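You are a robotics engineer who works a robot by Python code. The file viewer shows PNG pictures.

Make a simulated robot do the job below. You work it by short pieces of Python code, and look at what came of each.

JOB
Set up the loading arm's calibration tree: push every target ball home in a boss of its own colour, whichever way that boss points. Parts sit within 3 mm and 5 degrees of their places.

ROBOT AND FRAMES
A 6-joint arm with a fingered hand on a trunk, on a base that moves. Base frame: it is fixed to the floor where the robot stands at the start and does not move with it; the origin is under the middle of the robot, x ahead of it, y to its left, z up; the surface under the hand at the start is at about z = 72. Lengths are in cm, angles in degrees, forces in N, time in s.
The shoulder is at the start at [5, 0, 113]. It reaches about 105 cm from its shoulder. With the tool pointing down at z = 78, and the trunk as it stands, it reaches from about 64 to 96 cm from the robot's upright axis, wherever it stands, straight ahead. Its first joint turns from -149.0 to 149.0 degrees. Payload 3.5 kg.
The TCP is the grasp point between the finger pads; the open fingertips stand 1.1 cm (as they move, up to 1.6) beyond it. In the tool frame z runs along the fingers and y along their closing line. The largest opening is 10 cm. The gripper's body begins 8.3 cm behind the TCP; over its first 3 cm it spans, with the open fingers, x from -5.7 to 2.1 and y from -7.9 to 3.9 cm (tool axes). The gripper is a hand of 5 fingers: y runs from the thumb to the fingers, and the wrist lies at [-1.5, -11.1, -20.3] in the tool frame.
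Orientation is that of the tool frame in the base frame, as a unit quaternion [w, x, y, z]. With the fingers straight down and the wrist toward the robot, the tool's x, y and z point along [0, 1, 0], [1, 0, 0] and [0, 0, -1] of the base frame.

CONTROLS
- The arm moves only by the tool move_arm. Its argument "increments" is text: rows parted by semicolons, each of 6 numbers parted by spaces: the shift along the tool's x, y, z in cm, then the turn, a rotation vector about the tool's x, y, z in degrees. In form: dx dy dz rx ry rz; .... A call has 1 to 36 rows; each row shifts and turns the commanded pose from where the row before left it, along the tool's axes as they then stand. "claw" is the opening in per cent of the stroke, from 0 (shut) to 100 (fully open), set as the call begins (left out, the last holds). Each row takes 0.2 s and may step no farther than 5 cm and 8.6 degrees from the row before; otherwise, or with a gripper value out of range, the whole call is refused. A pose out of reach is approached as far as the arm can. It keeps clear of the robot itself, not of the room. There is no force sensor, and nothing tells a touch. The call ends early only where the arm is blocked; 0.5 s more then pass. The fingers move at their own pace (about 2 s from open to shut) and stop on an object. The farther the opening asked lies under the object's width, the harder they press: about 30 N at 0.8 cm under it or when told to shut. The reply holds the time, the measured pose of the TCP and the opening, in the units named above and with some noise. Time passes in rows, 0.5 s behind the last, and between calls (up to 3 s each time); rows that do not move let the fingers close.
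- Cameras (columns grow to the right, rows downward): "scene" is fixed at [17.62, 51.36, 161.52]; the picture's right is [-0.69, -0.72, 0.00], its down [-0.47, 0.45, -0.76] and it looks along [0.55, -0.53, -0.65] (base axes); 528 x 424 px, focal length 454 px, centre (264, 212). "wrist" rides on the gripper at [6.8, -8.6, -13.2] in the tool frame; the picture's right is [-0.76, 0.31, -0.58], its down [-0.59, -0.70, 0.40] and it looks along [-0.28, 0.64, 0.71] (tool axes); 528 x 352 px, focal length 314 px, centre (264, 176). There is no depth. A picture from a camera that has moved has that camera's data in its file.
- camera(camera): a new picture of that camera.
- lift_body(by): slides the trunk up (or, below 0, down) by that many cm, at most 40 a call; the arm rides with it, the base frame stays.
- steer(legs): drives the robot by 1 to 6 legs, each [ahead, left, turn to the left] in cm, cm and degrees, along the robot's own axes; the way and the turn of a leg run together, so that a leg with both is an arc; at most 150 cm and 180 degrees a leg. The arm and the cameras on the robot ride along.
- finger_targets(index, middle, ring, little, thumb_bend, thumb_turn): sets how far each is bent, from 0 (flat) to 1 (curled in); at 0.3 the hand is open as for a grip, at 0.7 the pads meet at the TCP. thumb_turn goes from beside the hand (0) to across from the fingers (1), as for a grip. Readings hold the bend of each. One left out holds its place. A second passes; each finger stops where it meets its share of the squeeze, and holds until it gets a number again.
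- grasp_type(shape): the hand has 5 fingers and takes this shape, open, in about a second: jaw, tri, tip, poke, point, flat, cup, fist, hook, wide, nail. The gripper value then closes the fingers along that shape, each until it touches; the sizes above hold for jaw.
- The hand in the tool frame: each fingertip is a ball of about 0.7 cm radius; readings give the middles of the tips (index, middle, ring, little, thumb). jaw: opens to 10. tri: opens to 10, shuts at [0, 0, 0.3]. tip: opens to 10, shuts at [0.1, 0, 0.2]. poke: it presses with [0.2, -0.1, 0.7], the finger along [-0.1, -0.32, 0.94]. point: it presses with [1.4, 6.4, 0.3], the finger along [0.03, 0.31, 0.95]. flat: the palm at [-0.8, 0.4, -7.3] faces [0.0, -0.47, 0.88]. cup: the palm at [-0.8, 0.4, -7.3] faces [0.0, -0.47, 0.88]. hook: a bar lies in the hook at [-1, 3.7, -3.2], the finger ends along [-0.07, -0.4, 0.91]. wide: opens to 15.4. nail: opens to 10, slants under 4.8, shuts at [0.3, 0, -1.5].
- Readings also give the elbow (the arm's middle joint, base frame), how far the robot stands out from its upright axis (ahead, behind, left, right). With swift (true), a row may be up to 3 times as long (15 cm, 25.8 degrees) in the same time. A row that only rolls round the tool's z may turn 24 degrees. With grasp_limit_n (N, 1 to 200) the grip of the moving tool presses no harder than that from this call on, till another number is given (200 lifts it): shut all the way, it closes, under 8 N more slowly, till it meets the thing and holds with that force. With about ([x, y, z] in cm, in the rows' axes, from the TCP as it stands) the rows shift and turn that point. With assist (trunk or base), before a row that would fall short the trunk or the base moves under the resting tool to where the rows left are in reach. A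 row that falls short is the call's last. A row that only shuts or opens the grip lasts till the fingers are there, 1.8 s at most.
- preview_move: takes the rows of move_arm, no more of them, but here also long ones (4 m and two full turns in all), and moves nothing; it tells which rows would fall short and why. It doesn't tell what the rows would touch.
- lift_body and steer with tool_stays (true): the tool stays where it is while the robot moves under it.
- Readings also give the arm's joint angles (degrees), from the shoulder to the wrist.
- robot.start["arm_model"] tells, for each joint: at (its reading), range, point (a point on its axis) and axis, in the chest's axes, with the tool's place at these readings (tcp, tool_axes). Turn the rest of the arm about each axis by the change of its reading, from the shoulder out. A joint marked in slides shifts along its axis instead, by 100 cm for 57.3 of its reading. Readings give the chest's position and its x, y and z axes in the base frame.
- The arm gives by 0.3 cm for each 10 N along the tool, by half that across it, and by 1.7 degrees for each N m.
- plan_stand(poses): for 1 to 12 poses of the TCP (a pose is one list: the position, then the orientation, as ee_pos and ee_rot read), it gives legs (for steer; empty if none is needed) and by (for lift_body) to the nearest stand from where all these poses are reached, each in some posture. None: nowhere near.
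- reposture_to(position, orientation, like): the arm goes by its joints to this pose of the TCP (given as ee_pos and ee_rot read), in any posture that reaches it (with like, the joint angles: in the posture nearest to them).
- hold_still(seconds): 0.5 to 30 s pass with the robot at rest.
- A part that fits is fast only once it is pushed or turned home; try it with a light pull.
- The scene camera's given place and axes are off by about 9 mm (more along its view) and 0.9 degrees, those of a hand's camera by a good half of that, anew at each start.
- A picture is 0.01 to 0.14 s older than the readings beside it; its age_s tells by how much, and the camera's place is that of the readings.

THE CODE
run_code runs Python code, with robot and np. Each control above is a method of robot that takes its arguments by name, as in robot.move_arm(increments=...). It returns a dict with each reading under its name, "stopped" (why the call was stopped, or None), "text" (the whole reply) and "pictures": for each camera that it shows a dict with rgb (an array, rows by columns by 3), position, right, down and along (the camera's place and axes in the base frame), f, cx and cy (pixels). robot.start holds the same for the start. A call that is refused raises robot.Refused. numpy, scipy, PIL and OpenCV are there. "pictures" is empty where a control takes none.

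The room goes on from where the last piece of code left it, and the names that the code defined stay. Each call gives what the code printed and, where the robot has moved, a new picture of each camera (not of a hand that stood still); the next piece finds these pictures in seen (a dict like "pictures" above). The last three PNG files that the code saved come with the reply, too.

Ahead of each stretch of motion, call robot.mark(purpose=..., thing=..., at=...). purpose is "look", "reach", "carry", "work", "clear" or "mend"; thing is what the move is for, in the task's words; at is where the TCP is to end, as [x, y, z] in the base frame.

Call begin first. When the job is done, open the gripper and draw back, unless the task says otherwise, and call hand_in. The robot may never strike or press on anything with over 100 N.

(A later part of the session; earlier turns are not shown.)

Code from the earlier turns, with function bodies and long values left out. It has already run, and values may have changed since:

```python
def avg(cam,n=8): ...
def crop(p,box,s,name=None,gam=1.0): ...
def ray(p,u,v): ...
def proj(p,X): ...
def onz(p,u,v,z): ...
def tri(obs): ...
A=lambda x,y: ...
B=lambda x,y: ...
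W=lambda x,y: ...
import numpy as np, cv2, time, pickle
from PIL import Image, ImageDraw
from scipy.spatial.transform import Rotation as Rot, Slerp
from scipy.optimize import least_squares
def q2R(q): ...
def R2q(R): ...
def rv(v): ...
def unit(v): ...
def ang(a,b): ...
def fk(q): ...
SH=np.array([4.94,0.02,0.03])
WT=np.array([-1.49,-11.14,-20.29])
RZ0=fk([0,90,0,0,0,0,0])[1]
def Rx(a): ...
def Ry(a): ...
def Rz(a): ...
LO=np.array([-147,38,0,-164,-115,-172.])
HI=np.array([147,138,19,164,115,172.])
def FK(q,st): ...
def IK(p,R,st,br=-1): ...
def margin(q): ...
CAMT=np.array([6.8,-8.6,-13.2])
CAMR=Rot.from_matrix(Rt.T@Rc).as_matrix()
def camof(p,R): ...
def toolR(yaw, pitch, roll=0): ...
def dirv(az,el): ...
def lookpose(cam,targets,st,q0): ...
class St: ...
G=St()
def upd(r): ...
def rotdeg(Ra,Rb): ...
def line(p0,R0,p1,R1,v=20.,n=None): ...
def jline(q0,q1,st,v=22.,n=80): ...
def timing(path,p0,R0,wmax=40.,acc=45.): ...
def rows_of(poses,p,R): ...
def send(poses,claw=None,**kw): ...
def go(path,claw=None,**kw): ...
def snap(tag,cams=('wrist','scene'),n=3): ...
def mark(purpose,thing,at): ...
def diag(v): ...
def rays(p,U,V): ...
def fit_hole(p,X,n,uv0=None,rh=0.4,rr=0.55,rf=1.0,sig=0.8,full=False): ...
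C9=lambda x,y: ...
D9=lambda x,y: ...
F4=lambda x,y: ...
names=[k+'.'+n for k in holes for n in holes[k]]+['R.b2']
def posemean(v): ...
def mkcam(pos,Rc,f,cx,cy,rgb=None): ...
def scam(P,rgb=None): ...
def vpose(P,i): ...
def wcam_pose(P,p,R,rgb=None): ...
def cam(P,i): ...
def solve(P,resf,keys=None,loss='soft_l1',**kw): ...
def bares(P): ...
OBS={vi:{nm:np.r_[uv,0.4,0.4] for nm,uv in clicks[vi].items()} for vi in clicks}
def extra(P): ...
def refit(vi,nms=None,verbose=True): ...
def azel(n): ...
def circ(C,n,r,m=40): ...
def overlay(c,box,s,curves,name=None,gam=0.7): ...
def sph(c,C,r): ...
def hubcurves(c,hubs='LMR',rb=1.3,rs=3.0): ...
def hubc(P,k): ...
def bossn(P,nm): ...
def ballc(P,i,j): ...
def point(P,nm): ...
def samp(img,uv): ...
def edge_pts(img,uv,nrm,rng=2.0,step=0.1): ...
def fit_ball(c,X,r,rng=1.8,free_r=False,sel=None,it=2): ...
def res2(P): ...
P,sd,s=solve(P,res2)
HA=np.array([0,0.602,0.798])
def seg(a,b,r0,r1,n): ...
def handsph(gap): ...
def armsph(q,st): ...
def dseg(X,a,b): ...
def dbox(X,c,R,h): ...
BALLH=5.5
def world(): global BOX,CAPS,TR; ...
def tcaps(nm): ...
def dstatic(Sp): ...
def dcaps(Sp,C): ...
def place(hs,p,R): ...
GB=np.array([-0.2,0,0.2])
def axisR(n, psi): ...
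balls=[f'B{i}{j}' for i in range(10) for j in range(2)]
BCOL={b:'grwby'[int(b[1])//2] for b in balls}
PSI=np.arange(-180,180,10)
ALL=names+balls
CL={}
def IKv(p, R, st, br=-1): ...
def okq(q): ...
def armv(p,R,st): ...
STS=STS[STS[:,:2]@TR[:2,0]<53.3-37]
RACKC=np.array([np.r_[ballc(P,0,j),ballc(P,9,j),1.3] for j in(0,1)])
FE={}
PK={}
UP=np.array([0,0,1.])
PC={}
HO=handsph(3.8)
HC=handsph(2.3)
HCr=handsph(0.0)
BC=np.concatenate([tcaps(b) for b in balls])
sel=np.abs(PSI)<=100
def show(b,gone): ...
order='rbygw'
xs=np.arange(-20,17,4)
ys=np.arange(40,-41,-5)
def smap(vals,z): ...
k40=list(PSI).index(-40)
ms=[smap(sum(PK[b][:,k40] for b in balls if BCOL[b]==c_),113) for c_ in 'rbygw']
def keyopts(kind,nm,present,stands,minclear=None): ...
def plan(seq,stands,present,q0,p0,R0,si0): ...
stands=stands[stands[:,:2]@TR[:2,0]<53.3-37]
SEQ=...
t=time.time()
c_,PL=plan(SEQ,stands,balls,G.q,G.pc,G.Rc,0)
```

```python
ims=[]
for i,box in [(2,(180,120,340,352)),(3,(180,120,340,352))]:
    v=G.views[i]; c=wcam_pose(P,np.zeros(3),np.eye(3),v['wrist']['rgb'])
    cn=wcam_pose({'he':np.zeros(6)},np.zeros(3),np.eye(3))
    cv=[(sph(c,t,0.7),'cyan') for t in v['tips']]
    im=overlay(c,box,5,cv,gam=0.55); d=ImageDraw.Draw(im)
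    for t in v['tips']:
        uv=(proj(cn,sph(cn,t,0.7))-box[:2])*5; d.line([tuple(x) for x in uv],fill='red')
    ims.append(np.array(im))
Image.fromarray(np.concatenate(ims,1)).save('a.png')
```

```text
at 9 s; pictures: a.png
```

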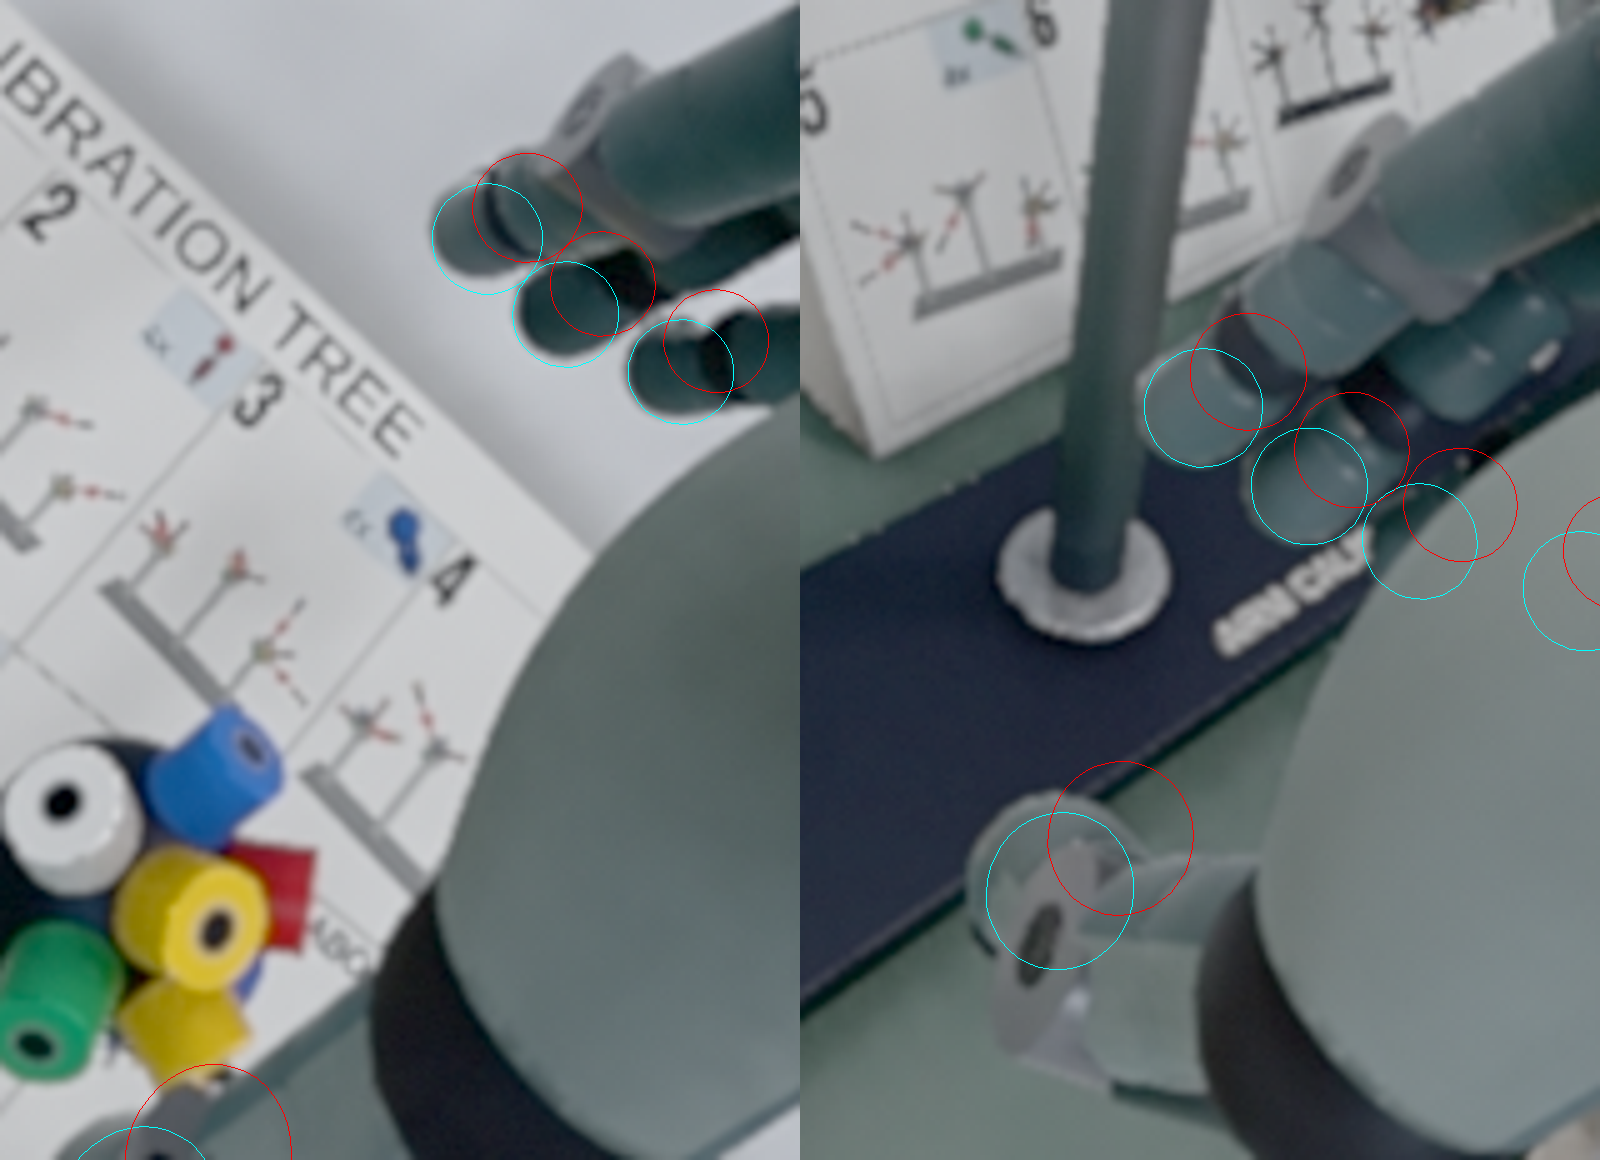

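```python
from scipy.interpolate import BSpline
def handsph(gap,held=False):
    y=gap/2+0.72; s=[]
    for x,zt,xk in [(0.58,0.35,1.2),(-1.08,0.35,-0.9),(-2.68,0.05,-2.9),(-4.25,-1.2,-4.7)]:
        yy=(0.8 if held and x<-2 else y+(0.1 if x<-2 else 0))
        tip=[x,yy,zt]; pip=[(x+xk)/2,2.2+0.55*yy,zt-3.6 if x>-4 else zt-2.9]; mcp=[xk,2.3,-7.9 if x>-4 else -8.2]
        s+=seg(tip,pip,0.74,1.05,5)+seg(pip,mcp,1.05,1.3,4)[1:]
    y=gap/2+0.87
    tip=[0,-y,0.3]; ip=[0,-1.5-0.68*y,-2.2]; mp=[-0.1,-3.0-0.42*y,-5.0]; cm=[-0.3,-3.2,-9.5]
    s+=seg(tip,ip,0.88,1.0,4)+seg(ip,mp,1.0,1.4,4)[1:]+seg(mp,cm,1.8,2.2,4)[1:]
    for x in(0.5,-1.7,-3.9): s+=seg([x,1.5,-9.0],[x*0.7-0.5,-4.0,-12.5],2.0,2.3,4)
    s+=seg(WT+HA*8.5,WT+HA*3,3.9,4.2,3)
    s+=[np.r_[CAMT-CAMR[:,2]*1.2,2.4]]+seg(CAMT-CAMR[:,2]*2.5,WT+HA*7,1.8,1.6,5)[1:-1]
    if held: s+=[np.r_[GB,1.25]]+seg(GB+[0,0,2.2],GB+[0,0,4.8],0.9,0.9,4)+seg(GB+[0,0,5.6],GB+[0,0,PINL-0.4],0.5,0.5,4)
    return np.array(s)
PINL=8.0
def Rv(ax,a):
    a=np.radians(a);c,s=np.cos(a),np.sin(a);R=np.zeros(a.shape+(3,3));i,j=[(1,2),(2,0),(0,1)][ax]
    R[...,ax,ax]=1;R[...,i,i]=c;R[...,j,j]=c;R[...,i,j]=-s;R[...,j,i]=s;return R
def FKv(q,st):
    Ra=Rv(2,st[3]-q[...,0])@Rv(1,90-q[...,1]); Wc=np.array(st[:3])+Rz(st[3])@SH+Ra[...,0]*(48+q[...,2:3]/.57296)
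    R=Ra@Rv(0,q[...,3])@Rv(1,-q[...,4])@Rv(0,q[...,5])@RZ0
    return Wc-R@WT,R
def clear(p,R,st,hs,C,split=False):
    Xh=np.einsum('nij,mj->nmi',R,hs[:,:3])+p[:,None]; Sp=np.concatenate([Xh,np.broadcast_to(hs[:,3:],Xh.shape[:2]+(1,))],-1)
    Sp=np.concatenate([Sp,armv(p,R,np.broadcast_to(st,(len(p),4)))],1); X=Sp[...,:3]
    CC=np.r_[CAPS,C]; a=CC[:,:3]; ab=CC[:,3:6]-a; l2=np.maximum((ab*ab).sum(1),1e-9)
    xa=X@ab.T-(a*ab).sum(1); t=np.clip(xa/l2,0,1); d2=(X*X).sum(-1)[...,None]-2*X@a.T+(a*a).sum(1)-2*t*xa+t*t*l2
    d=(np.sqrt(np.maximum(d2,0))-CC[:,6]).min(-1)
    for b in BOX: d=np.minimum(d,dbox(X,*b))
    return d-Sp[...,3]
def obst(skip=()):
    l=[tcaps(x) for x in G.present if x not in skip]; return np.concatenate(l) if l else np.zeros((0,7))
def transit(p0,R0,p1,R1,st,hs,C,t0=None,t1=None,want=3.0,N=28,verbose=True):
    q0=IK(p0,R0,st,G.br0 if hasattr(G,'br0') else -1);q1=IK(p1,R1,st)
    d0=None if t0 is None else (IK(p0+0.1*t0,R0,st,G.br0 if hasattr(G,'br0') else -1)-q0)*10
    d1=None if t1 is None else (IK(p1+0.1*t1,R1,st)-q1)*10
    kn=np.r_[0,0,0,np.linspace(0,1,5),1,1,1]; Bm=lambda n:BSpline(kn,np.eye(7),3)(np.linspace(0,1,n)); B_=Bm(N)
    gv=np.array([0,1/12,.25,.5,.75,11/12,1]); base=q0+(q1-q0)*gv[:,None]; sc=np.array([1,1,.6,2,2,2])
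    def ctrl(x):
        c=base.copy(); c[2:5]+=x[2:].reshape(3,6)*sc
        if d0 is not None: c[1]=q0+d0*x[0]
        if d1 is not None: c[5]=q1+d1*x[1]
        return c
    ce=clear(np.array([p0,p1]),np.array([R0,R1]),st,hs,C); m0=np.minimum(margin(q0),4);m1=np.minimum(margin(q1),4)
    def res(x):
        Q=B_@ctrl(x); p,R=FKv(Q,st); F=np.concatenate([p,R.reshape(-1,9)*16,Q[:,3:]*0.1],1)
        D=np.diff(F,axis=0); s0=np.linalg.norm(p-p0,axis=1)[:,None]; s1=np.linalg.norm(p-p1,axis=1)[:,None]
        w=np.full(ce.shape[1],want); w[len(hs):]+=1
        need=np.minimum(w,np.minimum(ce[0]+0.25*s0,ce[1]+0.25*s1)-0.1)
        h=np.maximum(need-clear(p,R,st,hs,C),0)
        m=np.minimum(Q-LO,HI-Q); m[:,2]/=.573
        return np.r_[D.ravel(),np.diff(D,axis=0).ravel()*3,np.sqrt((h*h).sum(1)+1e-9)*8,(np.maximum(np.minimum(np.minimum(m0,m1),2)-m,0)*8).ravel(),np.maximum(Q[:,4]+min(18,-q0[4],-q1[4]),0)*2]
    best=None
    for lift in(0,8):
        x=np.zeros(20); x[:2]=2.5; x[2:].reshape(3,6)[:,1]=lift*np.array([.7,1,.7])
        s=least_squares(res,x,bounds=(np.r_[1.5,1.5,[-90]*18],np.r_[9,9,[90]*18]),max_nfev=25,diff_step=None)
        if best is None or s.cost<best.cost: best=s
        if np.max(s.fun[-(N*8):-(N*7)])<1: break
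    Q=Bm(160)@ctrl(best.x); p,R=FKv(Q,st); cl=clear(p,R,st,hs,C).min(1)
    if verbose: print('transit len %.0f (direct %.0f) rot %.0f (direct %.0f)'%(np.linalg.norm(np.diff(p,axis=0),axis=1).sum(),np.linalg.norm(p1-p0),sum(rotdeg(a,b) for a,b in zip(R[:-1],R[1:])),rotdeg(R0,R1)),'clear',cl[::12].round(1),'min %.1f'%cl.min(),'margin',np.min([margin(q) for q in Q],0).round(1),'bend max %.0f'%Q[:,4].max())
    G.lastclear=cl; G.lastmargin=np.min([margin(q) for q in Q],0)
    return [(a,b,22.) for a,b in zip(p[1:],R[1:])]
G.present=set(balls)
d=np.array([np.r_[v['prior'][0]-v['pc'],Rot.from_matrix(v['prior'][1]@v['Rc'].T).as_rotvec()] for v in G.views[1:]]); print(d[:,:3],np.degrees(d[:,3:]))
off=d.mean(0); G.pc=G.pc+off[:3]
for v in G.views[1:]: v['pc']=v['pc']+off[:3]
G.stand=np.array([0.05,0.11,112.93,0.])
def pickpose(b,psi,h=0.):
    R=axisR(UP,psi); return point(P,b)+UP*h-R@GB,R
p1,R1=pickpose('B21',-38,3.5)
t=time.time(); path=transit(G.pc,G.Rc,p1,R1,G.stand,handsph(4.0),obst(['B21']),None,UP); print(time.time()-t)
for h in(0,1,2):
    p,R=pickpose('B21',-38,h); print(clear(p[None],R[None],G.stand,handsph(3.8),obst(['B21'])).min())
rows,_,_=rows_of(timing(path,G.pc,G.Rc),G.pc,G.Rc); print(len(rows),robot.preview_move(increments='; '.join(rows))['text'])
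```

```text
[[-0.03  0.21  0.22]
 [-0.13  0.05  0.18]
 [-0.12  0.18  0.18]] [[ 0.08 -0.04  0.03]
 [-0.19  0.06  0.14]
 [-0.01 -0.05  0.07]]
transit len 20 (direct 20) rot 102 (direct 99) clear [12.8 12.1 11.7 11.5 11.4 11.4 10.6  9.5  8.4  7.5  6.1  4.7  3.5  2.4] min 2.1 margin [121.9  41.2   1.7 121.   58.9  76.4] bend max -45
3.035238027572632
0.45526245526293596
0.6056136354743583
1.07680245144482
16 every row is in reach
fingertips at the last pose, as now bent (base frame): [[63.5, 16.8, 82.5], [64.8, 15.7, 82.5], [66.0, 14.7, 82.8], [67.1, 13.6, 84.1], [60.1, 12.2, 82.6]]
at 9 s; pictures: scene, wrist
```

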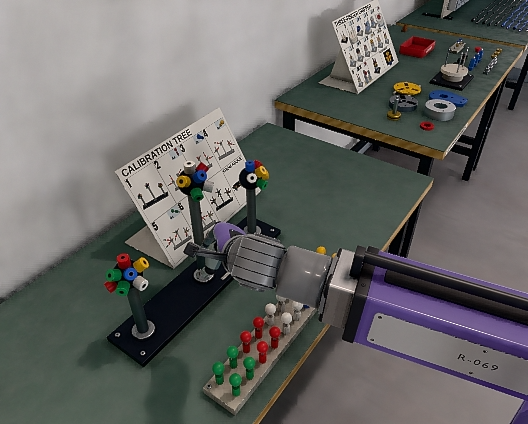

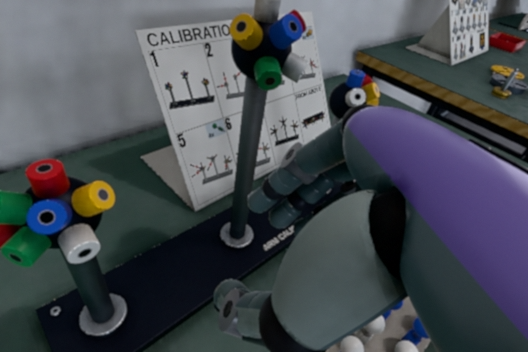

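```python
mark('reach','red target ball',pickpose('B21',-38)[0])
r=go(path,claw=38)
print(G.tips)
v=snap('pre B21'); v['prior']=posemean(v); diag(v); vi=len(G.views)-1
def rackcurves(c,which=None):
    cv=[]
    for b in which or [x for x in G.present if x[0]=='B']:
        X=point(P,b);cv.append((sph(c,X,1.25),'cyan'))
    return cv
c=cam(P,vi); overlay(c,(0,60,330,352),4,rackcurves(c),'a.png')
```

```text
rows 16 t 12.5 pos [62.01 14.38 82.86] err(tool) [ 0.07 -0.02  0.07] rot [-0.11  0.04 -0.1 ] gap 3.85 q [ -5.6  79.1   2.2  30.4 -54.  -55.2]  
[[ 0.54  2.59  0.41]
 [-1.12  2.6   0.35]
 [-2.65  2.7   0.1 ]
 [-4.21  2.79 -1.19]
 [-0.04 -2.75  0.32]]
cam-derived vs cmd [-0.04 -0.05 -0.14] [0.12 0.1  0.11] | read vs cmd [-0.06  0.03 -0.07] [ 0.11 -0.04  0.1 ]
at 13 s; pictures: scene, wrist, a.png
```

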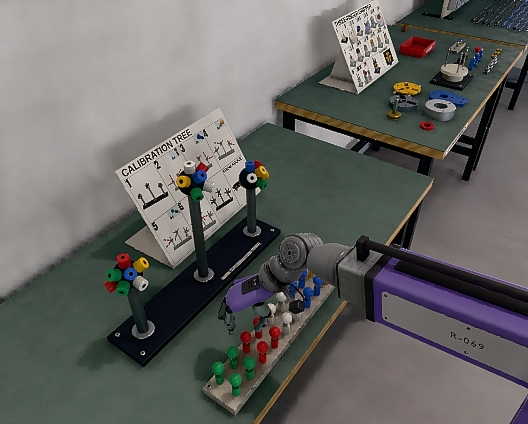

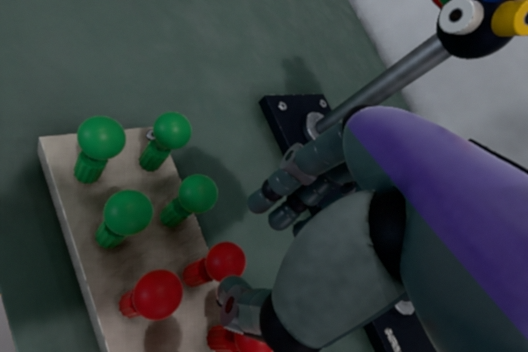

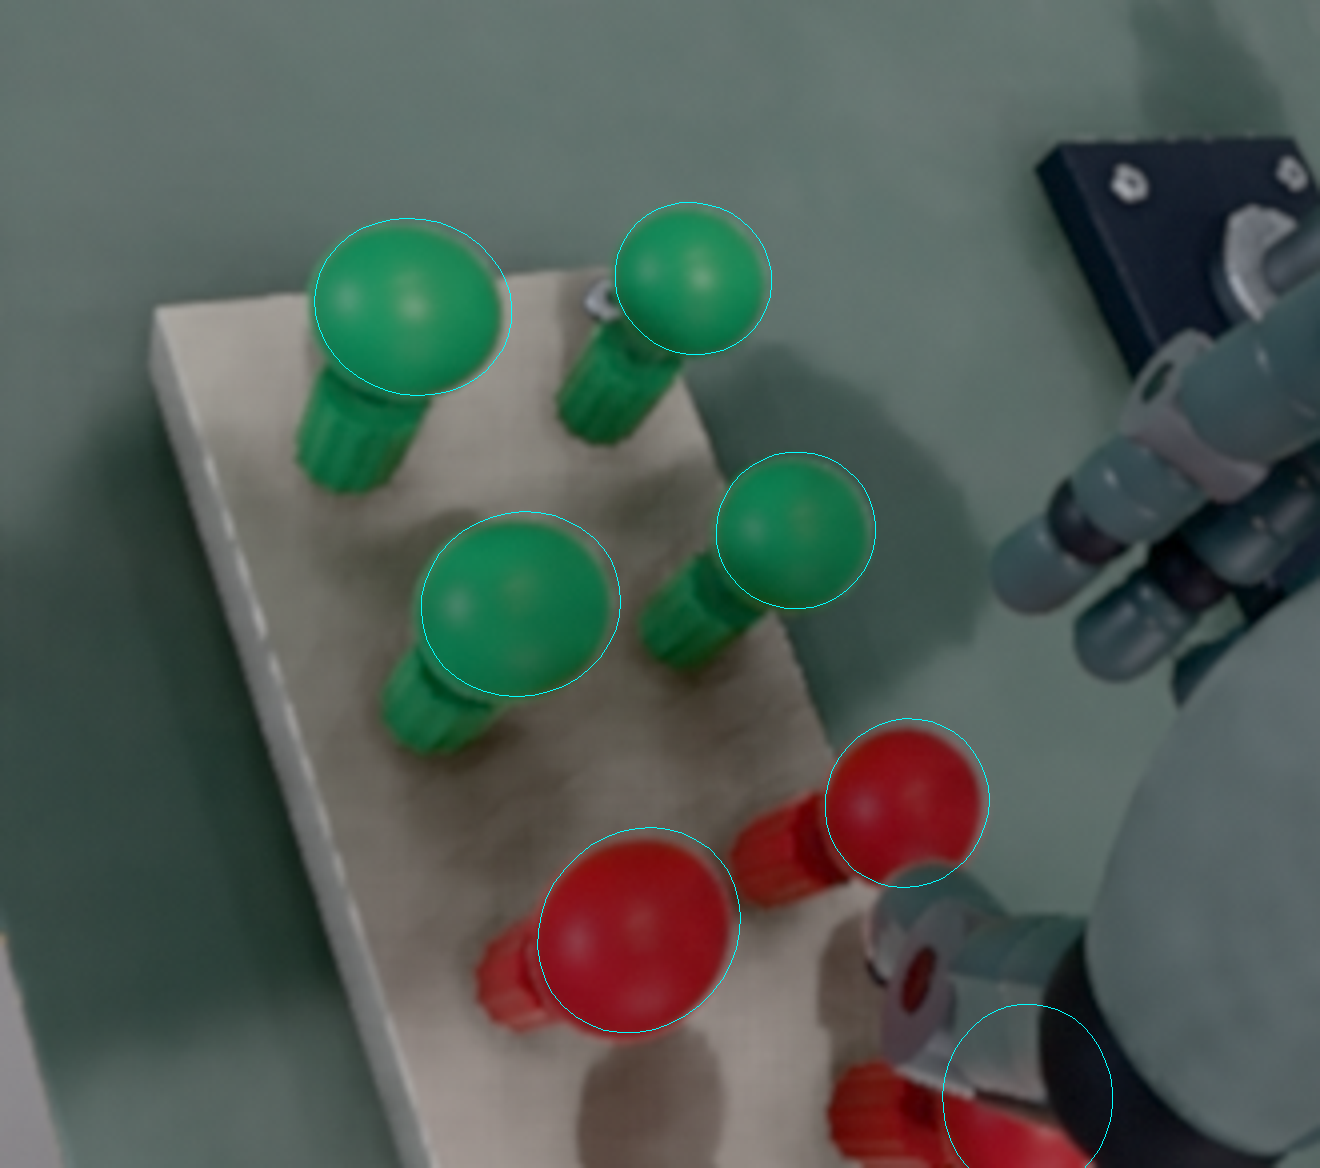

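```python
def setprior(v,wc=0.6):
    p,R=posemean(v); w=Rot.from_matrix(R@v['Rc'].T).as_rotvec()
    v['prior']=(v['pc']*wc+p*(1-wc),rv(w*(1-wc))@v['Rc']); v['sd']=np.array([.05,.05,.05,.07,.07,.07])
for v in G.views[1:]: setprior(v)
def addballs(vi,bl):
    c=cam(P,vi); OBS.setdefault(vi,{})
    for b,sel in bl:
        uv,r_,m,n=fit_ball(c,point(P,b),1.25,sel=sel,it=3,free_r=True,rng=2.5); print(b,uv,uv-proj(c,point(P,b)),'r %.3f med %.2f n %d'%(r_,m,n)); OBS[vi][b]=np.r_[uv,.2,.2]
P[('v',vi)]=np.zeros(6)
addballs(vi,[(b,None) for b in ['B00','B01','B10','B11','B20','B21']])
c=cam(P,vi)
for nm in ['L.w','L.y']: print(proj(c,point(P,nm)))
def refit(vi,nms,verbose=True):
    c=cam(P,vi)
    for nm in nms:
        X=point(P,nm);n=bossn(P,nm)
        uv0=OBS.setdefault(vi,{}).get(nm,proj(c,X))[:2]
        u,rms,co=fit_hole(c,X,n,uv0,sig=0.4 if vi=='scene' else 0.8,full=True)
        a=ang(n,c['position']-X); sg=(0.15 if vi=='scene' else 0.12)*(1 if a<62 else 2.5)
        OBS[vi][nm]=np.r_[u,sg,sg]
        if verbose: print(vi,nm,u,'res',u-proj(c,X),'rms',round(rms,1),'ang',round(a))
refit(vi,['L.w'])
P,sd,s=solve(P,res2)
for k in P: print(k,P[k].round(3).tolist(),sd[k])
print({nm:(OBS[vi][nm][:2]-proj(cam(P,vi),point(P,nm))).round(2).tolist() for nm in OBS[vi]})
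c=cam(P,vi); cv=[]
for b in ['B00','B01','B10','B11','B20','B21']:
    X=point(P,b);cv.append((sph(c,X,1.25),'cyan'))
    for dz in(2.2,5.0): cv.append((circ(X-[0,0,dz],UP,0.85),'yellow'))
overlay(c,(60,105,260,330),6,cv,'a.png',gam=0.55)
```

```text
B00 [102.08 138.62] [-1.08  1.16] r 1.220 med 0.12 n 38
B01 [172.37 131.08] [-0.42  0.88] r 1.202 med 0.06 n 35
B10 [128.12 212.65] [-1.88  1.25] r 1.231 med 0.09 n 39
B11 [197.28 193.27] [-1.08  0.31] r 1.233 med 0.22 n 37
B20 [158.49 294.12] [-0.89  1.77] r 1.206 med 0.11 n 37
B21 [225.76 262.11] [-0.23  1.35] r 1.197 med 0.09 n 33
[454.5   16.15]
[528.88  18.37]
4 L.w [455.58  15.41] res [ 1.08 -0.75] rms 4.9 ang 22
sc [-0.38, 0.4, 0.144, 1.044, -0.084, 0.415] [0.16 0.14 0.18 0.09 0.1  0.06]
RB [4.834] [0.01]
('v', 0) [0.032, 0.024, 0.025, 0.004, -0.058, 0.045] [0.06 0.06 0.06 0.08 0.09 0.08]
('v', 1) [0.012, 0.017, 0.037, 0.042, -0.003, -0.006] [0.04 0.04 0.03 0.06 0.06 0.05]
('v', 2) [-0.042, -0.031, -0.013, -0.101, 0.001, 0.023] [0.04 0.04 0.03 0.06 0.06 0.06]
('v', 3) [-0.001, 0.001, -0.003, 0.043, 0.032, -0.037] [0.05 0.05 0.03 0.05 0.06 0.05]
tree [86.74, 6.844, 103.976, 10.141] [0.05 0.04 0.09 0.08]
dim [0.999, 1.0] [0. 0.]
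side [95.114, -3.745] [2.23 1.93]
he [-0.338, 0.754, -0.383, -0.277, -0.398, -0.168] [0.07 0.05 0.1  0.08 0.07 0.06]
rack [62.134, 2.429, 79.205, 10.273] [0.06 0.05 0.1  0.09]
grid [4.598, 4.391] [0.01 0.01]
('v', 4) [0.014, -0.002, -0.034, 0.002, 0.052, -0.01] [0.04 0.04 0.04 0.06 0.07 0.05]
{'B00': [0.16, 0.18], 'B01': [0.18, 0.15], 'B10': [-0.71, -0.07], 'B11': [-0.56, -0.65], 'B20': [0.17, 0.01], 'B21': [0.18, 0.09], 'L.w': [0.02, -0.01]}
at 13 s; pictures: a.png
```

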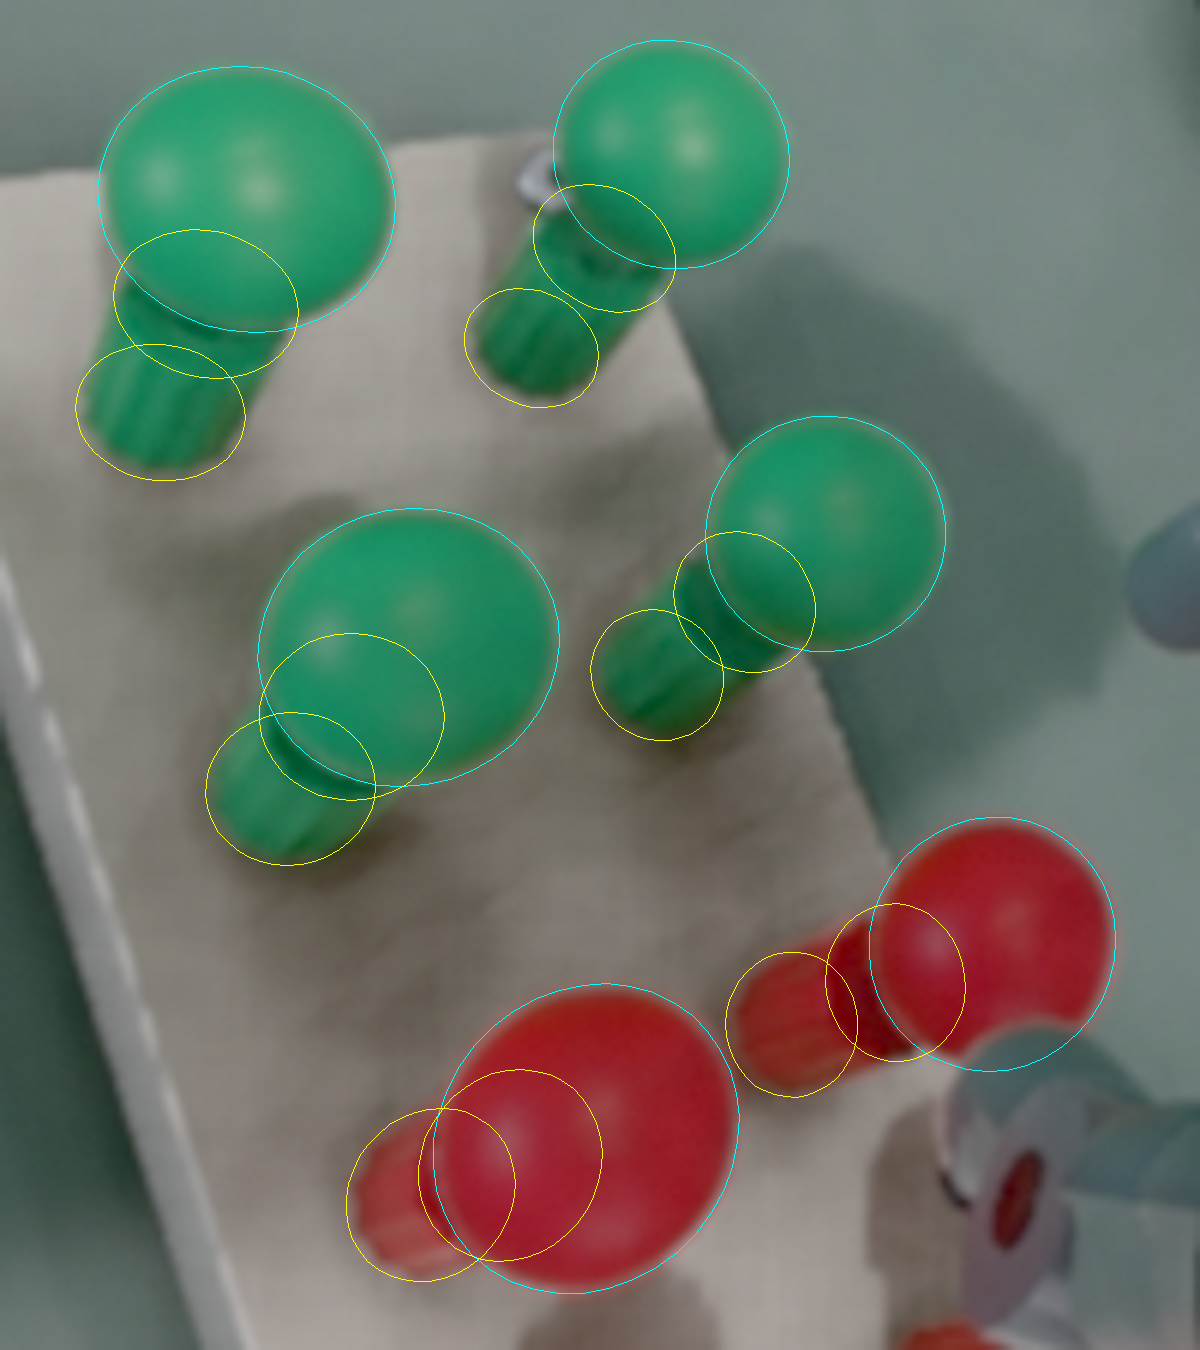

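```python
RBALL=1.2
GB=np.array([-0.27,0.08,0.25]); world()
p1,R1=pickpose('B21',-38)
r=go(line(G.pc,G.Rc,p1,R1,v=7))
r=send([(G.pc,G.Rc)],claw=12)
print(G.tips,r['bend'])
v=snap('grip B21'); setprior(v); diag(v); vi=len(G.views)-1
c=cam(P,vi); overlay(c,(140,150,330,330),6,[(sph(c,point(P,'B21'),1.2),'cyan')],'a.png',gam=0.55)
```

```text
rows 4 t 13.7 pos [61.99 14.22 79.38] err(tool) [-0.02 -0.02  0.08] rot [-0.15 -0.07  0.08] gap 3.85 q [ -5.6  75.4   2.6  31.8 -50.9 -57.6]  
rows 1 t 15.0 pos [61.99 14.22 79.38] err(tool) [-0.02 -0.02  0.08] rot [-0.15 -0.07  0.08] gap 1.59 q [ -5.6  75.4   2.6  31.8 -50.8 -57.6]  
[[ 0.62  1.48  0.4 ]
 [-1.06  1.77  0.45]
 [-2.71  0.88  0.13]
 [-4.26  1.05 -1.1 ]
 [ 0.1  -1.49  0.16]] [0.64, 0.62, 0.68, 0.69, 0.62, 1.0]
cam-derived vs cmd [-0.2   0.12 -0.25] [ 0.12  0.01 -0.12] | read vs cmd [ 0.   -0.03 -0.08] [ 0.07 -0.15 -0.08]
at 15 s; pictures: scene, wrist, a.png
```

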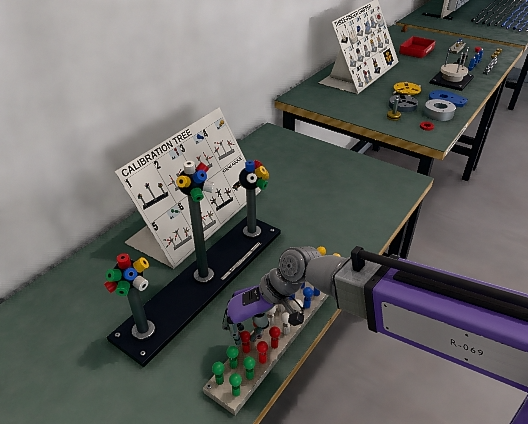

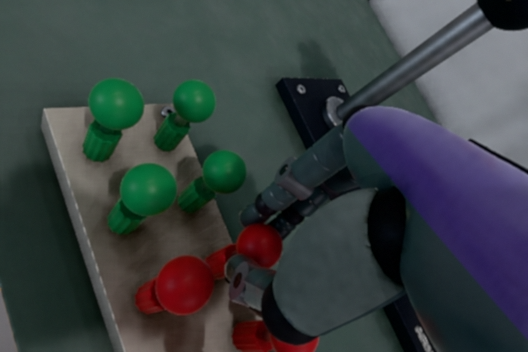

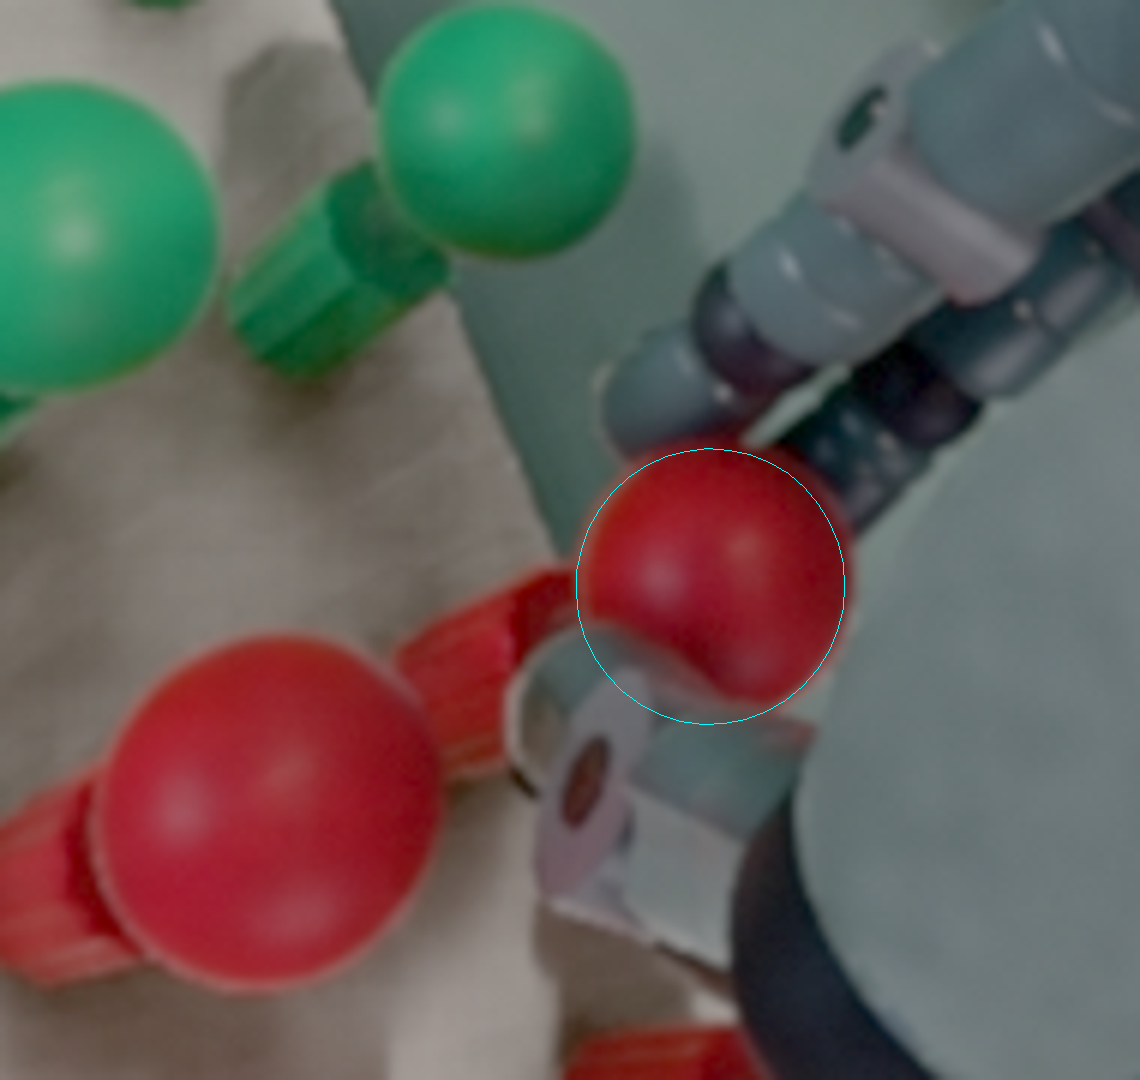

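```python
mark('carry','red target ball to the red boss on top of the left hub',hubc(P,'L')+UP*14)
G.present.discard('B21')
r=go(line(G.pc,G.Rc,G.pc+UP*3,G.Rc,v=6)+line(G.pc+UP*3,G.Rc,G.pc+UP*9,G.Rc,v=14))
print(G.tips,r['bend'])
v=snap('lift B21'); setprior(v); diag(v); vi=len(G.views)-1
def tgtcurves(c,C,a,pl=7.0):
    cv=[(sph(c,C,1.2),'cyan')]
    for dz in(2.2,4.7): cv.append((circ(C+a*dz,a,0.8),'yellow'))
    cv.append((circ(C+a*pl,a,0.4),'magenta')); return cv
c=cam(P,vi); p,R=vpose(P,vi)
crop(c,(160,190,300,310),9,'a.png',gam=0.55)
c=scam(P,v['scene']['rgb']); overlay(c,(205,260,285,350),12,tgtcurves(c,p+R@GB,R[:,2]),'b.png',gam=0.6)
```

```text
rows 7 t 16.9 pos [61.87 14.16 88.4 ] err(tool) [ 0.03 -0.15  0.06] rot [-0.15 -0.07  0.08] gap 1.54 q [ -5.4  85.1   1.7  28.4 -59.3 -51.8]  
[[ 0.63  1.28  0.41]
 [-1.14  1.55  0.43]
 [-2.74  0.77  0.06]
 [-4.28  1.07 -1.18]
 [ 0.04 -1.86  0.3 ]] [0.65, 0.63, 0.69, 0.7, 0.62, 1.0]
cam-derived vs cmd [-0.14 -0.1  -0.33] [ 0.13  0.09 -0.09] | read vs cmd [-0.12 -0.09 -0.06] [ 0.07 -0.15 -0.08]
at 17 s; pictures: scene, wrist, a.png, b.png
```

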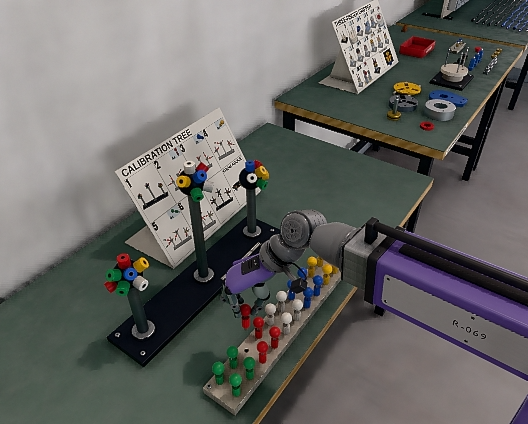

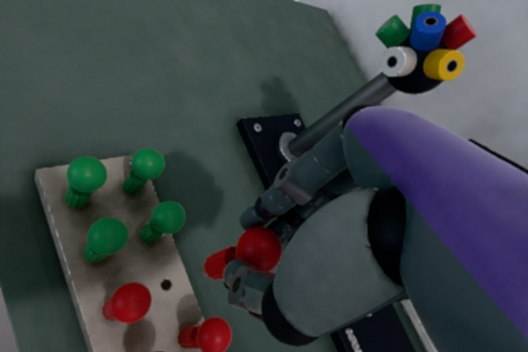

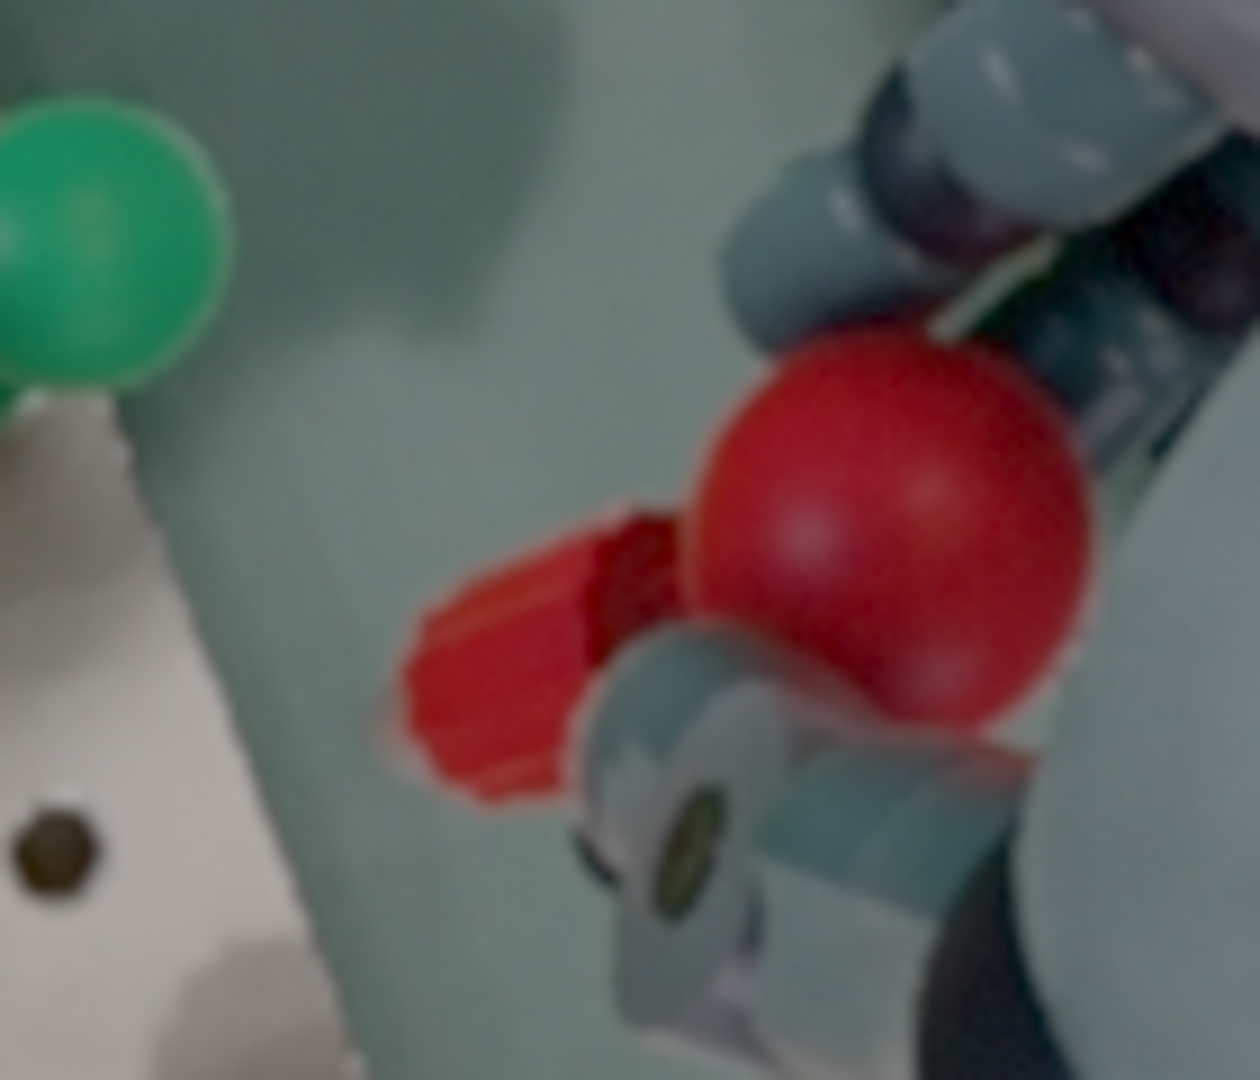

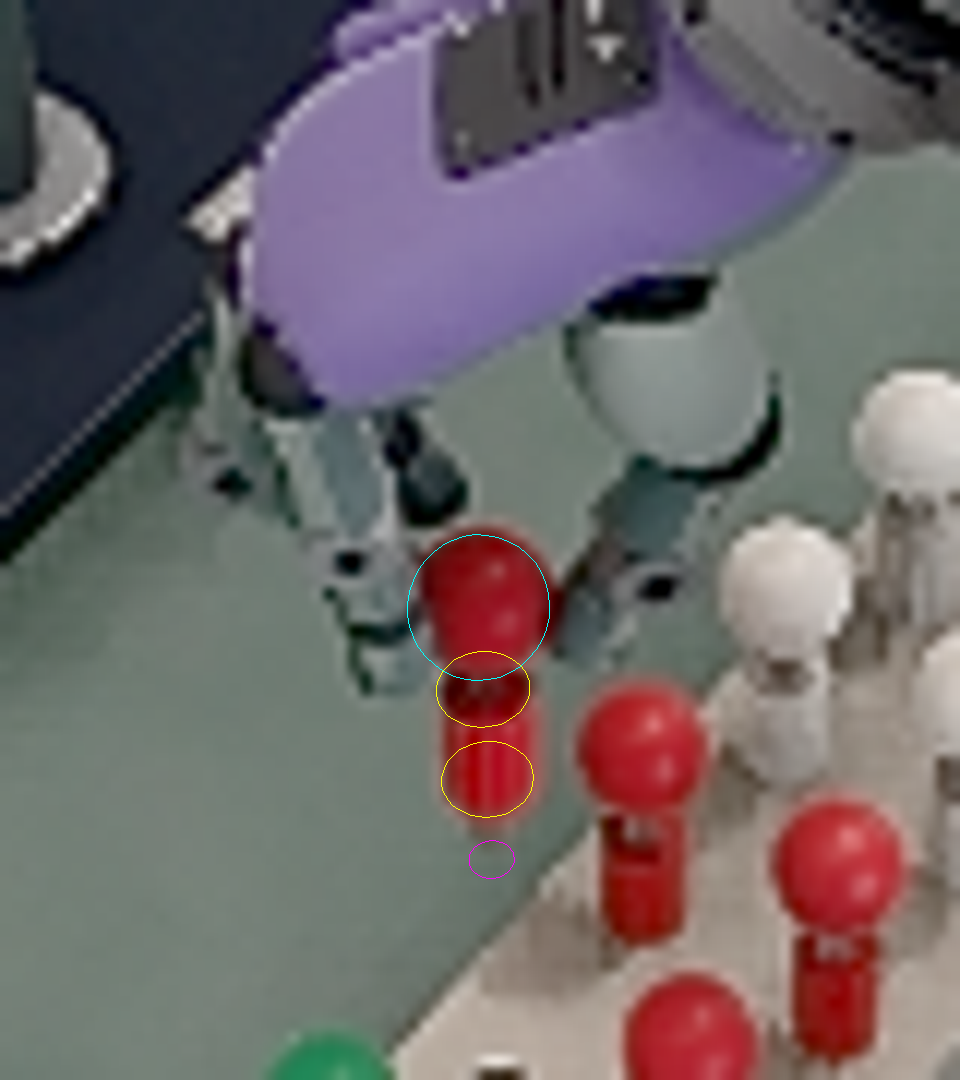

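```python
for i in (5,6):
    P[('v',i)]=np.zeros(6)
addballs(6,[(b,None) for b in ['B00','B01','B10','B11','B20']]); addballs(5,[(b,None) for b in ['B00','B01','B10','B11','B20']])
refit(6,['L.w','L.y','L.b'])
for i in (4,5,6):
    for b in OBS[i]:
        if b[0]=='B': OBS[i][b][2:]=0.35
P,sd,s=solve(P,res2); world()
for k in P: print(k,P[k].round(3).tolist(),sd[k])
c=cam(P,6); cs=scam(P,G.views[6]['scene']['rgb'])
X=point(P,'B21')-UP*5.2
u1=fit_hole(c,X,UP,rr=0.45,rf=0.9); u2=fit_hole(cs,X,UP,rr=0.45,rf=0.9,sig=0.4)
print('rack hole',tri([(c,*u1),(cs,*u2)]),point(P,'B21'))
def cyl_edges(c,C,a,r,s0,s1,n=14,arc=True):
    # silhouette sample points (3D) of the sleeve: two sides and the far end arc
    d=c['position']-C; dp=d-a*(d@a); L=np.linalg.norm(dp); e1=dp/L; e2=np.cross(a,e1); th=np.arccos(r/L)
    pts=[];nr=[]
    for sg in(1,-1):
        m=np.cos(th)*e1+sg*np.sin(th)*e2
        for s in np.linspace(s0+0.25,s1-0.15,n): pts.append(C+a*s+r*m); nr.append(a)
    for t in np.linspace(-th*0.9,th*0.9,n+6):
        m=np.cos(t)*e1+np.sin(t)*e2; pts.append(C+a*s1+r*m); nr.append(np.cross(a,m))
    pts=np.array(pts); uv=proj(c,pts); tg=unit(proj(c,pts+np.array(nr)*0.01)-uv); nn=np.stack([-tg[:,1],tg[:,0]],1)
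    ctr=proj(c,C+a*(s0+s1)/2); nn*=np.sign(((uv-ctr)*nn).sum(1))[:,None]
    return uv,nn
for i in (4,5,6):
    c=cam(P,i)
    for b in ['B00','B01','B11','B21','B20']:
        if b=='B21' and i>4: continue
        C=point(P,b); uvb=fit_ball(c,C,1.2)[0]; C=c['position']+ray(c,*uvb)*np.linalg.norm(C-c['position']); x=np.array([0.8,4.9,0.])
        def mdl(x):
            e=unit(np.cross(UP,c['position']-C)); return cyl_edges(c,C,unit(-UP+e*x[2]),x[0],2.6,x[1])
        for it in range(3):
            uv,nn=mdl(x); e,g=edge_pts(c['rgb'],uv,nn,2.0); ok=g>6
            s=least_squares(lambda x:(((mdl(x)[0]-e)*nn).sum(1))[ok],x,loss='cauchy',f_scale=0.3); x=s.x
        print(i,b,x.round(3).tolist(),np.median(np.abs(s.fun)).round(2),round(ang(UP,c['position']-C)))
```

```text
B00 [ 87.37 174.78] [-0.16  0.05] r 1.215 med 0.18 n 39
B01 [148.5  164.52] [0.51 0.34] r 1.228 med 0.13 n 38
B10 [107.89 235.94] [-0.81 -0.11] r 1.221 med 0.12 n 36
B11 [169.22 217.24] [ 0.72 -0.35] r 1.255 med 0.14 n 37
code17:24: RuntimeWarning: invalid value encountered in arcsin
  d=ray(c,x[0],x[1]); return wt*(np.arccos(np.clip(D@d,-1,1))-np.arcsin((x[2] if free_r else r)/L))*c['f']
B20 [131.66 302.15] [0.17 0.09] r 1.197 med 0.07 n 39
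B00 [117.45 104.95] [-1.23  1.75] r 1.213 med 0.10 n 39
B01 [194.49 101.97] [-0.87  1.51] r 1.206 med 0.08 n 38
B10 [148.84 189.69] [-2.01  1.89] r 1.232 med 0.11 n 39
B11 [224.07 172.24] [-1.44  1.54] r 1.235 med 0.14 n 37
B20 [184.57 284.7 ] [-2.07  2.81] r 1.222 med 0.29 n 35
6 L.w [392.09  61.87] res [ 0.49 -0.99] rms 3.1 ang 28
6 L.y [452.07  66.16] res [ 0.73 -1.08] rms 4.2 ang 38
6 L.b [430.85  21.5 ] res [ 0.57 -1.19] rms 3.1 ang 47
sc [-0.39, 0.369, 0.184, 1.032, -0.092, 0.39] [0.15 0.13 0.17 0.09 0.09 0.06]
RB [4.835] [0.01]
('v', 0) [0.038, 0.018, 0.029, -0.008, -0.071, 0.048] [0.07 0.06 0.06 0.08 0.09 0.08]
('v', 1) [0.007, 0.019, 0.041, 0.05, -0.0, -0.006] [0.04 0.04 0.03 0.06 0.06 0.05]
('v', 2) [-0.046, -0.03, -0.01, -0.099, -0.001, 0.023] [0.04 0.03 0.03 0.06 0.06 0.06]
('v', 3) [-0.005, 0.006, 0.008, 0.04, 0.031, -0.043] [0.05 0.05 0.03 0.05 0.06 0.05]
tree [86.732, 6.834, 103.992, 10.171] [0.05 0.04 0.09 0.08]
dim [1.0, 1.0] [0. 0.]
side [95.091, -3.727] [2.23 1.92]
he [-0.364, 0.764, -0.4, -0.267, -0.429, -0.185] [0.06 0.04 0.09 0.07 0.07 0.05]
rack [62.13, 2.394, 79.204, 10.273] [0.06 0.04 0.1  0.08]
grid [4.598, 4.405] [0.01 0.01]
('v', 4) [-0.013, -0.03, -0.034, -0.02, 0.007, 0.011] [0.03 0.03 0.03 0.06 0.06 0.05]
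('v', 5) [0.052, 0.052, 0.036, -0.01, 0.0, 0.031] [0.03 0.03 0.04 0.07 0.07 0.06]
('v', 6) [-0.009, -0.025, -0.064, 0.021, 0.059, -0.048] [0.03 0.03 0.03 0.06 0.07 0.05]
rack hole (array([62.27, 14.09, 74.01]), [array([ 0.33, -0.19]), array([0.11, 0.08])]) [62.25 14.1  79.2 ]
4 B00 [0.816, 4.827, -0.006] 0.09 31
4 B01 [0.799, 4.868, 0.003] 0.1 38
4 B11 [0.801, 4.84, 0.01] 0.17 33
4 B21 [0.787, 4.875, 0.002] 0.18 31
4 B20 [0.819, 4.815, -0.003] 0.19 19
5 B00 [0.819, 4.851, -0.005] 0.1 37
5 B01 [0.802, 4.879, 0.002] 0.11 44
5 B11 [0.794, 4.934, -0.003] 0.19 39
5 B20 [0.835, 4.707, 0.005] 0.19 23
6 B00 [0.813, 4.776, -0.0] 0.23 25
6 B01 [0.809, 4.815, -0.007] 0.11 31
6 B11 [0.763, 5.332, -0.001] 0.22 27
6 B20 [0.818, 4.836, -0.003] 0.29 15
at 17 s; pictures: none, as the robot has not moved
```

```python
SL=4.87
def axis_of(t): return unit(np.array([t[0],t[1],1.]))
def inhand(v,C0=None,t0=(0,0),zsd=0.08,rngs=(4,2,1.5),verbose=True,useend=True,z0=None):
    c=wcam_pose(P,np.zeros(3),np.eye(3),v['wrist']['rgb'])
    C0=np.array(GH if C0 is None else C0,float); x=np.r_[C0,t0]; z0=C0[2] if z0 is None else z0
    th=v['tips'][4]; occ=[(np.array([0.03,th[1],0.3]),0.98),(np.array([0.05,th[1]-0.6,-1.0]),1.1),(np.array([0,th[1]-1.2,-2.3]),1.15),(np.array([-0.15,-3.0,-6.3]),1.85)]
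    def vis(uv):
        D=unit(rays(c,uv[:,0],uv[:,1])); ok=np.ones(len(uv),bool)
        for X,r in occ:
            d=X-c['position']; ok&=np.linalg.norm(np.cross(D,d),axis=1)>r
        return ok
    def mdl(x):
        C=x[:3];a=axis_of(x[3:]); ub=proj(c,sph(c,C,RBALL))[:-1]; nb=unit(ub-proj(c,C))
        us,ns=cyl_edges(c,C,a,0.8,2.3,SL); return np.r_[ub,us],np.r_[nb,ns]
    for rng in rngs:
        uv,nn=mdl(x); e,g=edge_pts(c['rgb'],uv,nn,rng); ok=(g>5)&vis(uv)
        D=unit(rays(c,uv[39:,0],uv[39:,1])); ok[39:]&=np.linalg.norm(np.cross(D,x[:3]-c['position']),axis=1)>1.3
        if not useend: ok[67:]=False
        w=np.sqrt(np.minimum(g,25)/25)
        def res(x): return np.r_[(((mdl(x)[0]-e)*nn).sum(1)*w)[ok],np.full(8,(x[2]-z0)/zsd*0.3/2),(x[3:]-t0)*1.0]
        s=least_squares(res,x,loss='cauchy',f_scale=0.35); x=s.x
    a=axis_of(x[3:])
    if verbose: print('in hand C',x[:3],'tilt deg',np.degrees(x[3:]),'tip',x[:3]+a*TIPL,'med %.2f n %d/%d'%(np.median(np.abs(s.fun)),ok[:39].sum(),ok[39:].sum()))
    v['ih']=(x[:3],a); v['ihe']=e[ok]
    return x[:3],a
TIPL=6.3; GH=np.array([-0.27,-0.12,0.25])
def tgtcurves(c,C,a):
    cv=[(sph(c,C,1.2),'cyan')]
    for dz in(2.3,SL): cv.append((circ(C+a*dz,a,0.8),'cyan'))
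    cv.append((circ(C+a*TIPL,a,0.38),'magenta')); return cv
def showih(v,extra=[],box=(170,205,295,305),s=7):
    c=wcam_pose(P,np.zeros(3),np.eye(3),v['wrist']['rgb']); im=overlay(c,box,s,tgtcurves(c,*v['ih'])+extra,gam=0.55); d=ImageDraw.Draw(im)
    for e in (v['ihe']-box[:2])*s: d.ellipse([e[0]-1.5,e[1]-1.5,e[0]+1.5,e[1]+1.5],fill='white')
    return im
v=G.views[6]; inhand(v,zsd=1); C,a=inhand(v); showih(v).save('a.png')
inhand(G.views[5],zsd=1);inhand(G.views[5])
p,R=vpose(P,5); print('ball in tool at grip',R.T@(point(P,'B21')-p))
p,R=vpose(P,6); c=scam(P,v['scene']['rgb']); 
a1=overlay(c,(232,300,262,340),20,tgtcurves(c,p+R@C,R@a),gam=0.6); a2=crop(c,(232,300,262,340),20,gam=0.6)
Image.fromarray(np.concatenate([a1,a2],1)).save('b.png')
```

```text
in hand C [-0.47  0.1   0.28] tilt deg [ 0.49 -0.78] tip [-0.42  0.02  6.58] med 0.12 n 25/34
in hand C [-0.46  0.1   0.26] tilt deg [ 0.47 -0.75] tip [-0.41  0.01  6.56] med 0.12 n 25/34
in hand C [-0.15 -0.05 -0.22] tilt deg [-1.01 -1.64] tip [-0.26 -0.23  6.08] med 0.18 n 24/24
in hand C [-0.38  0.26  0.17] tilt deg [ 0.63 -4.12] tip [-0.31 -0.19  6.45] med 0.16 n 24/24
ball in tool at grip [-0.33 -0.    0.22]
at 17 s; pictures: a.png, b.png
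```

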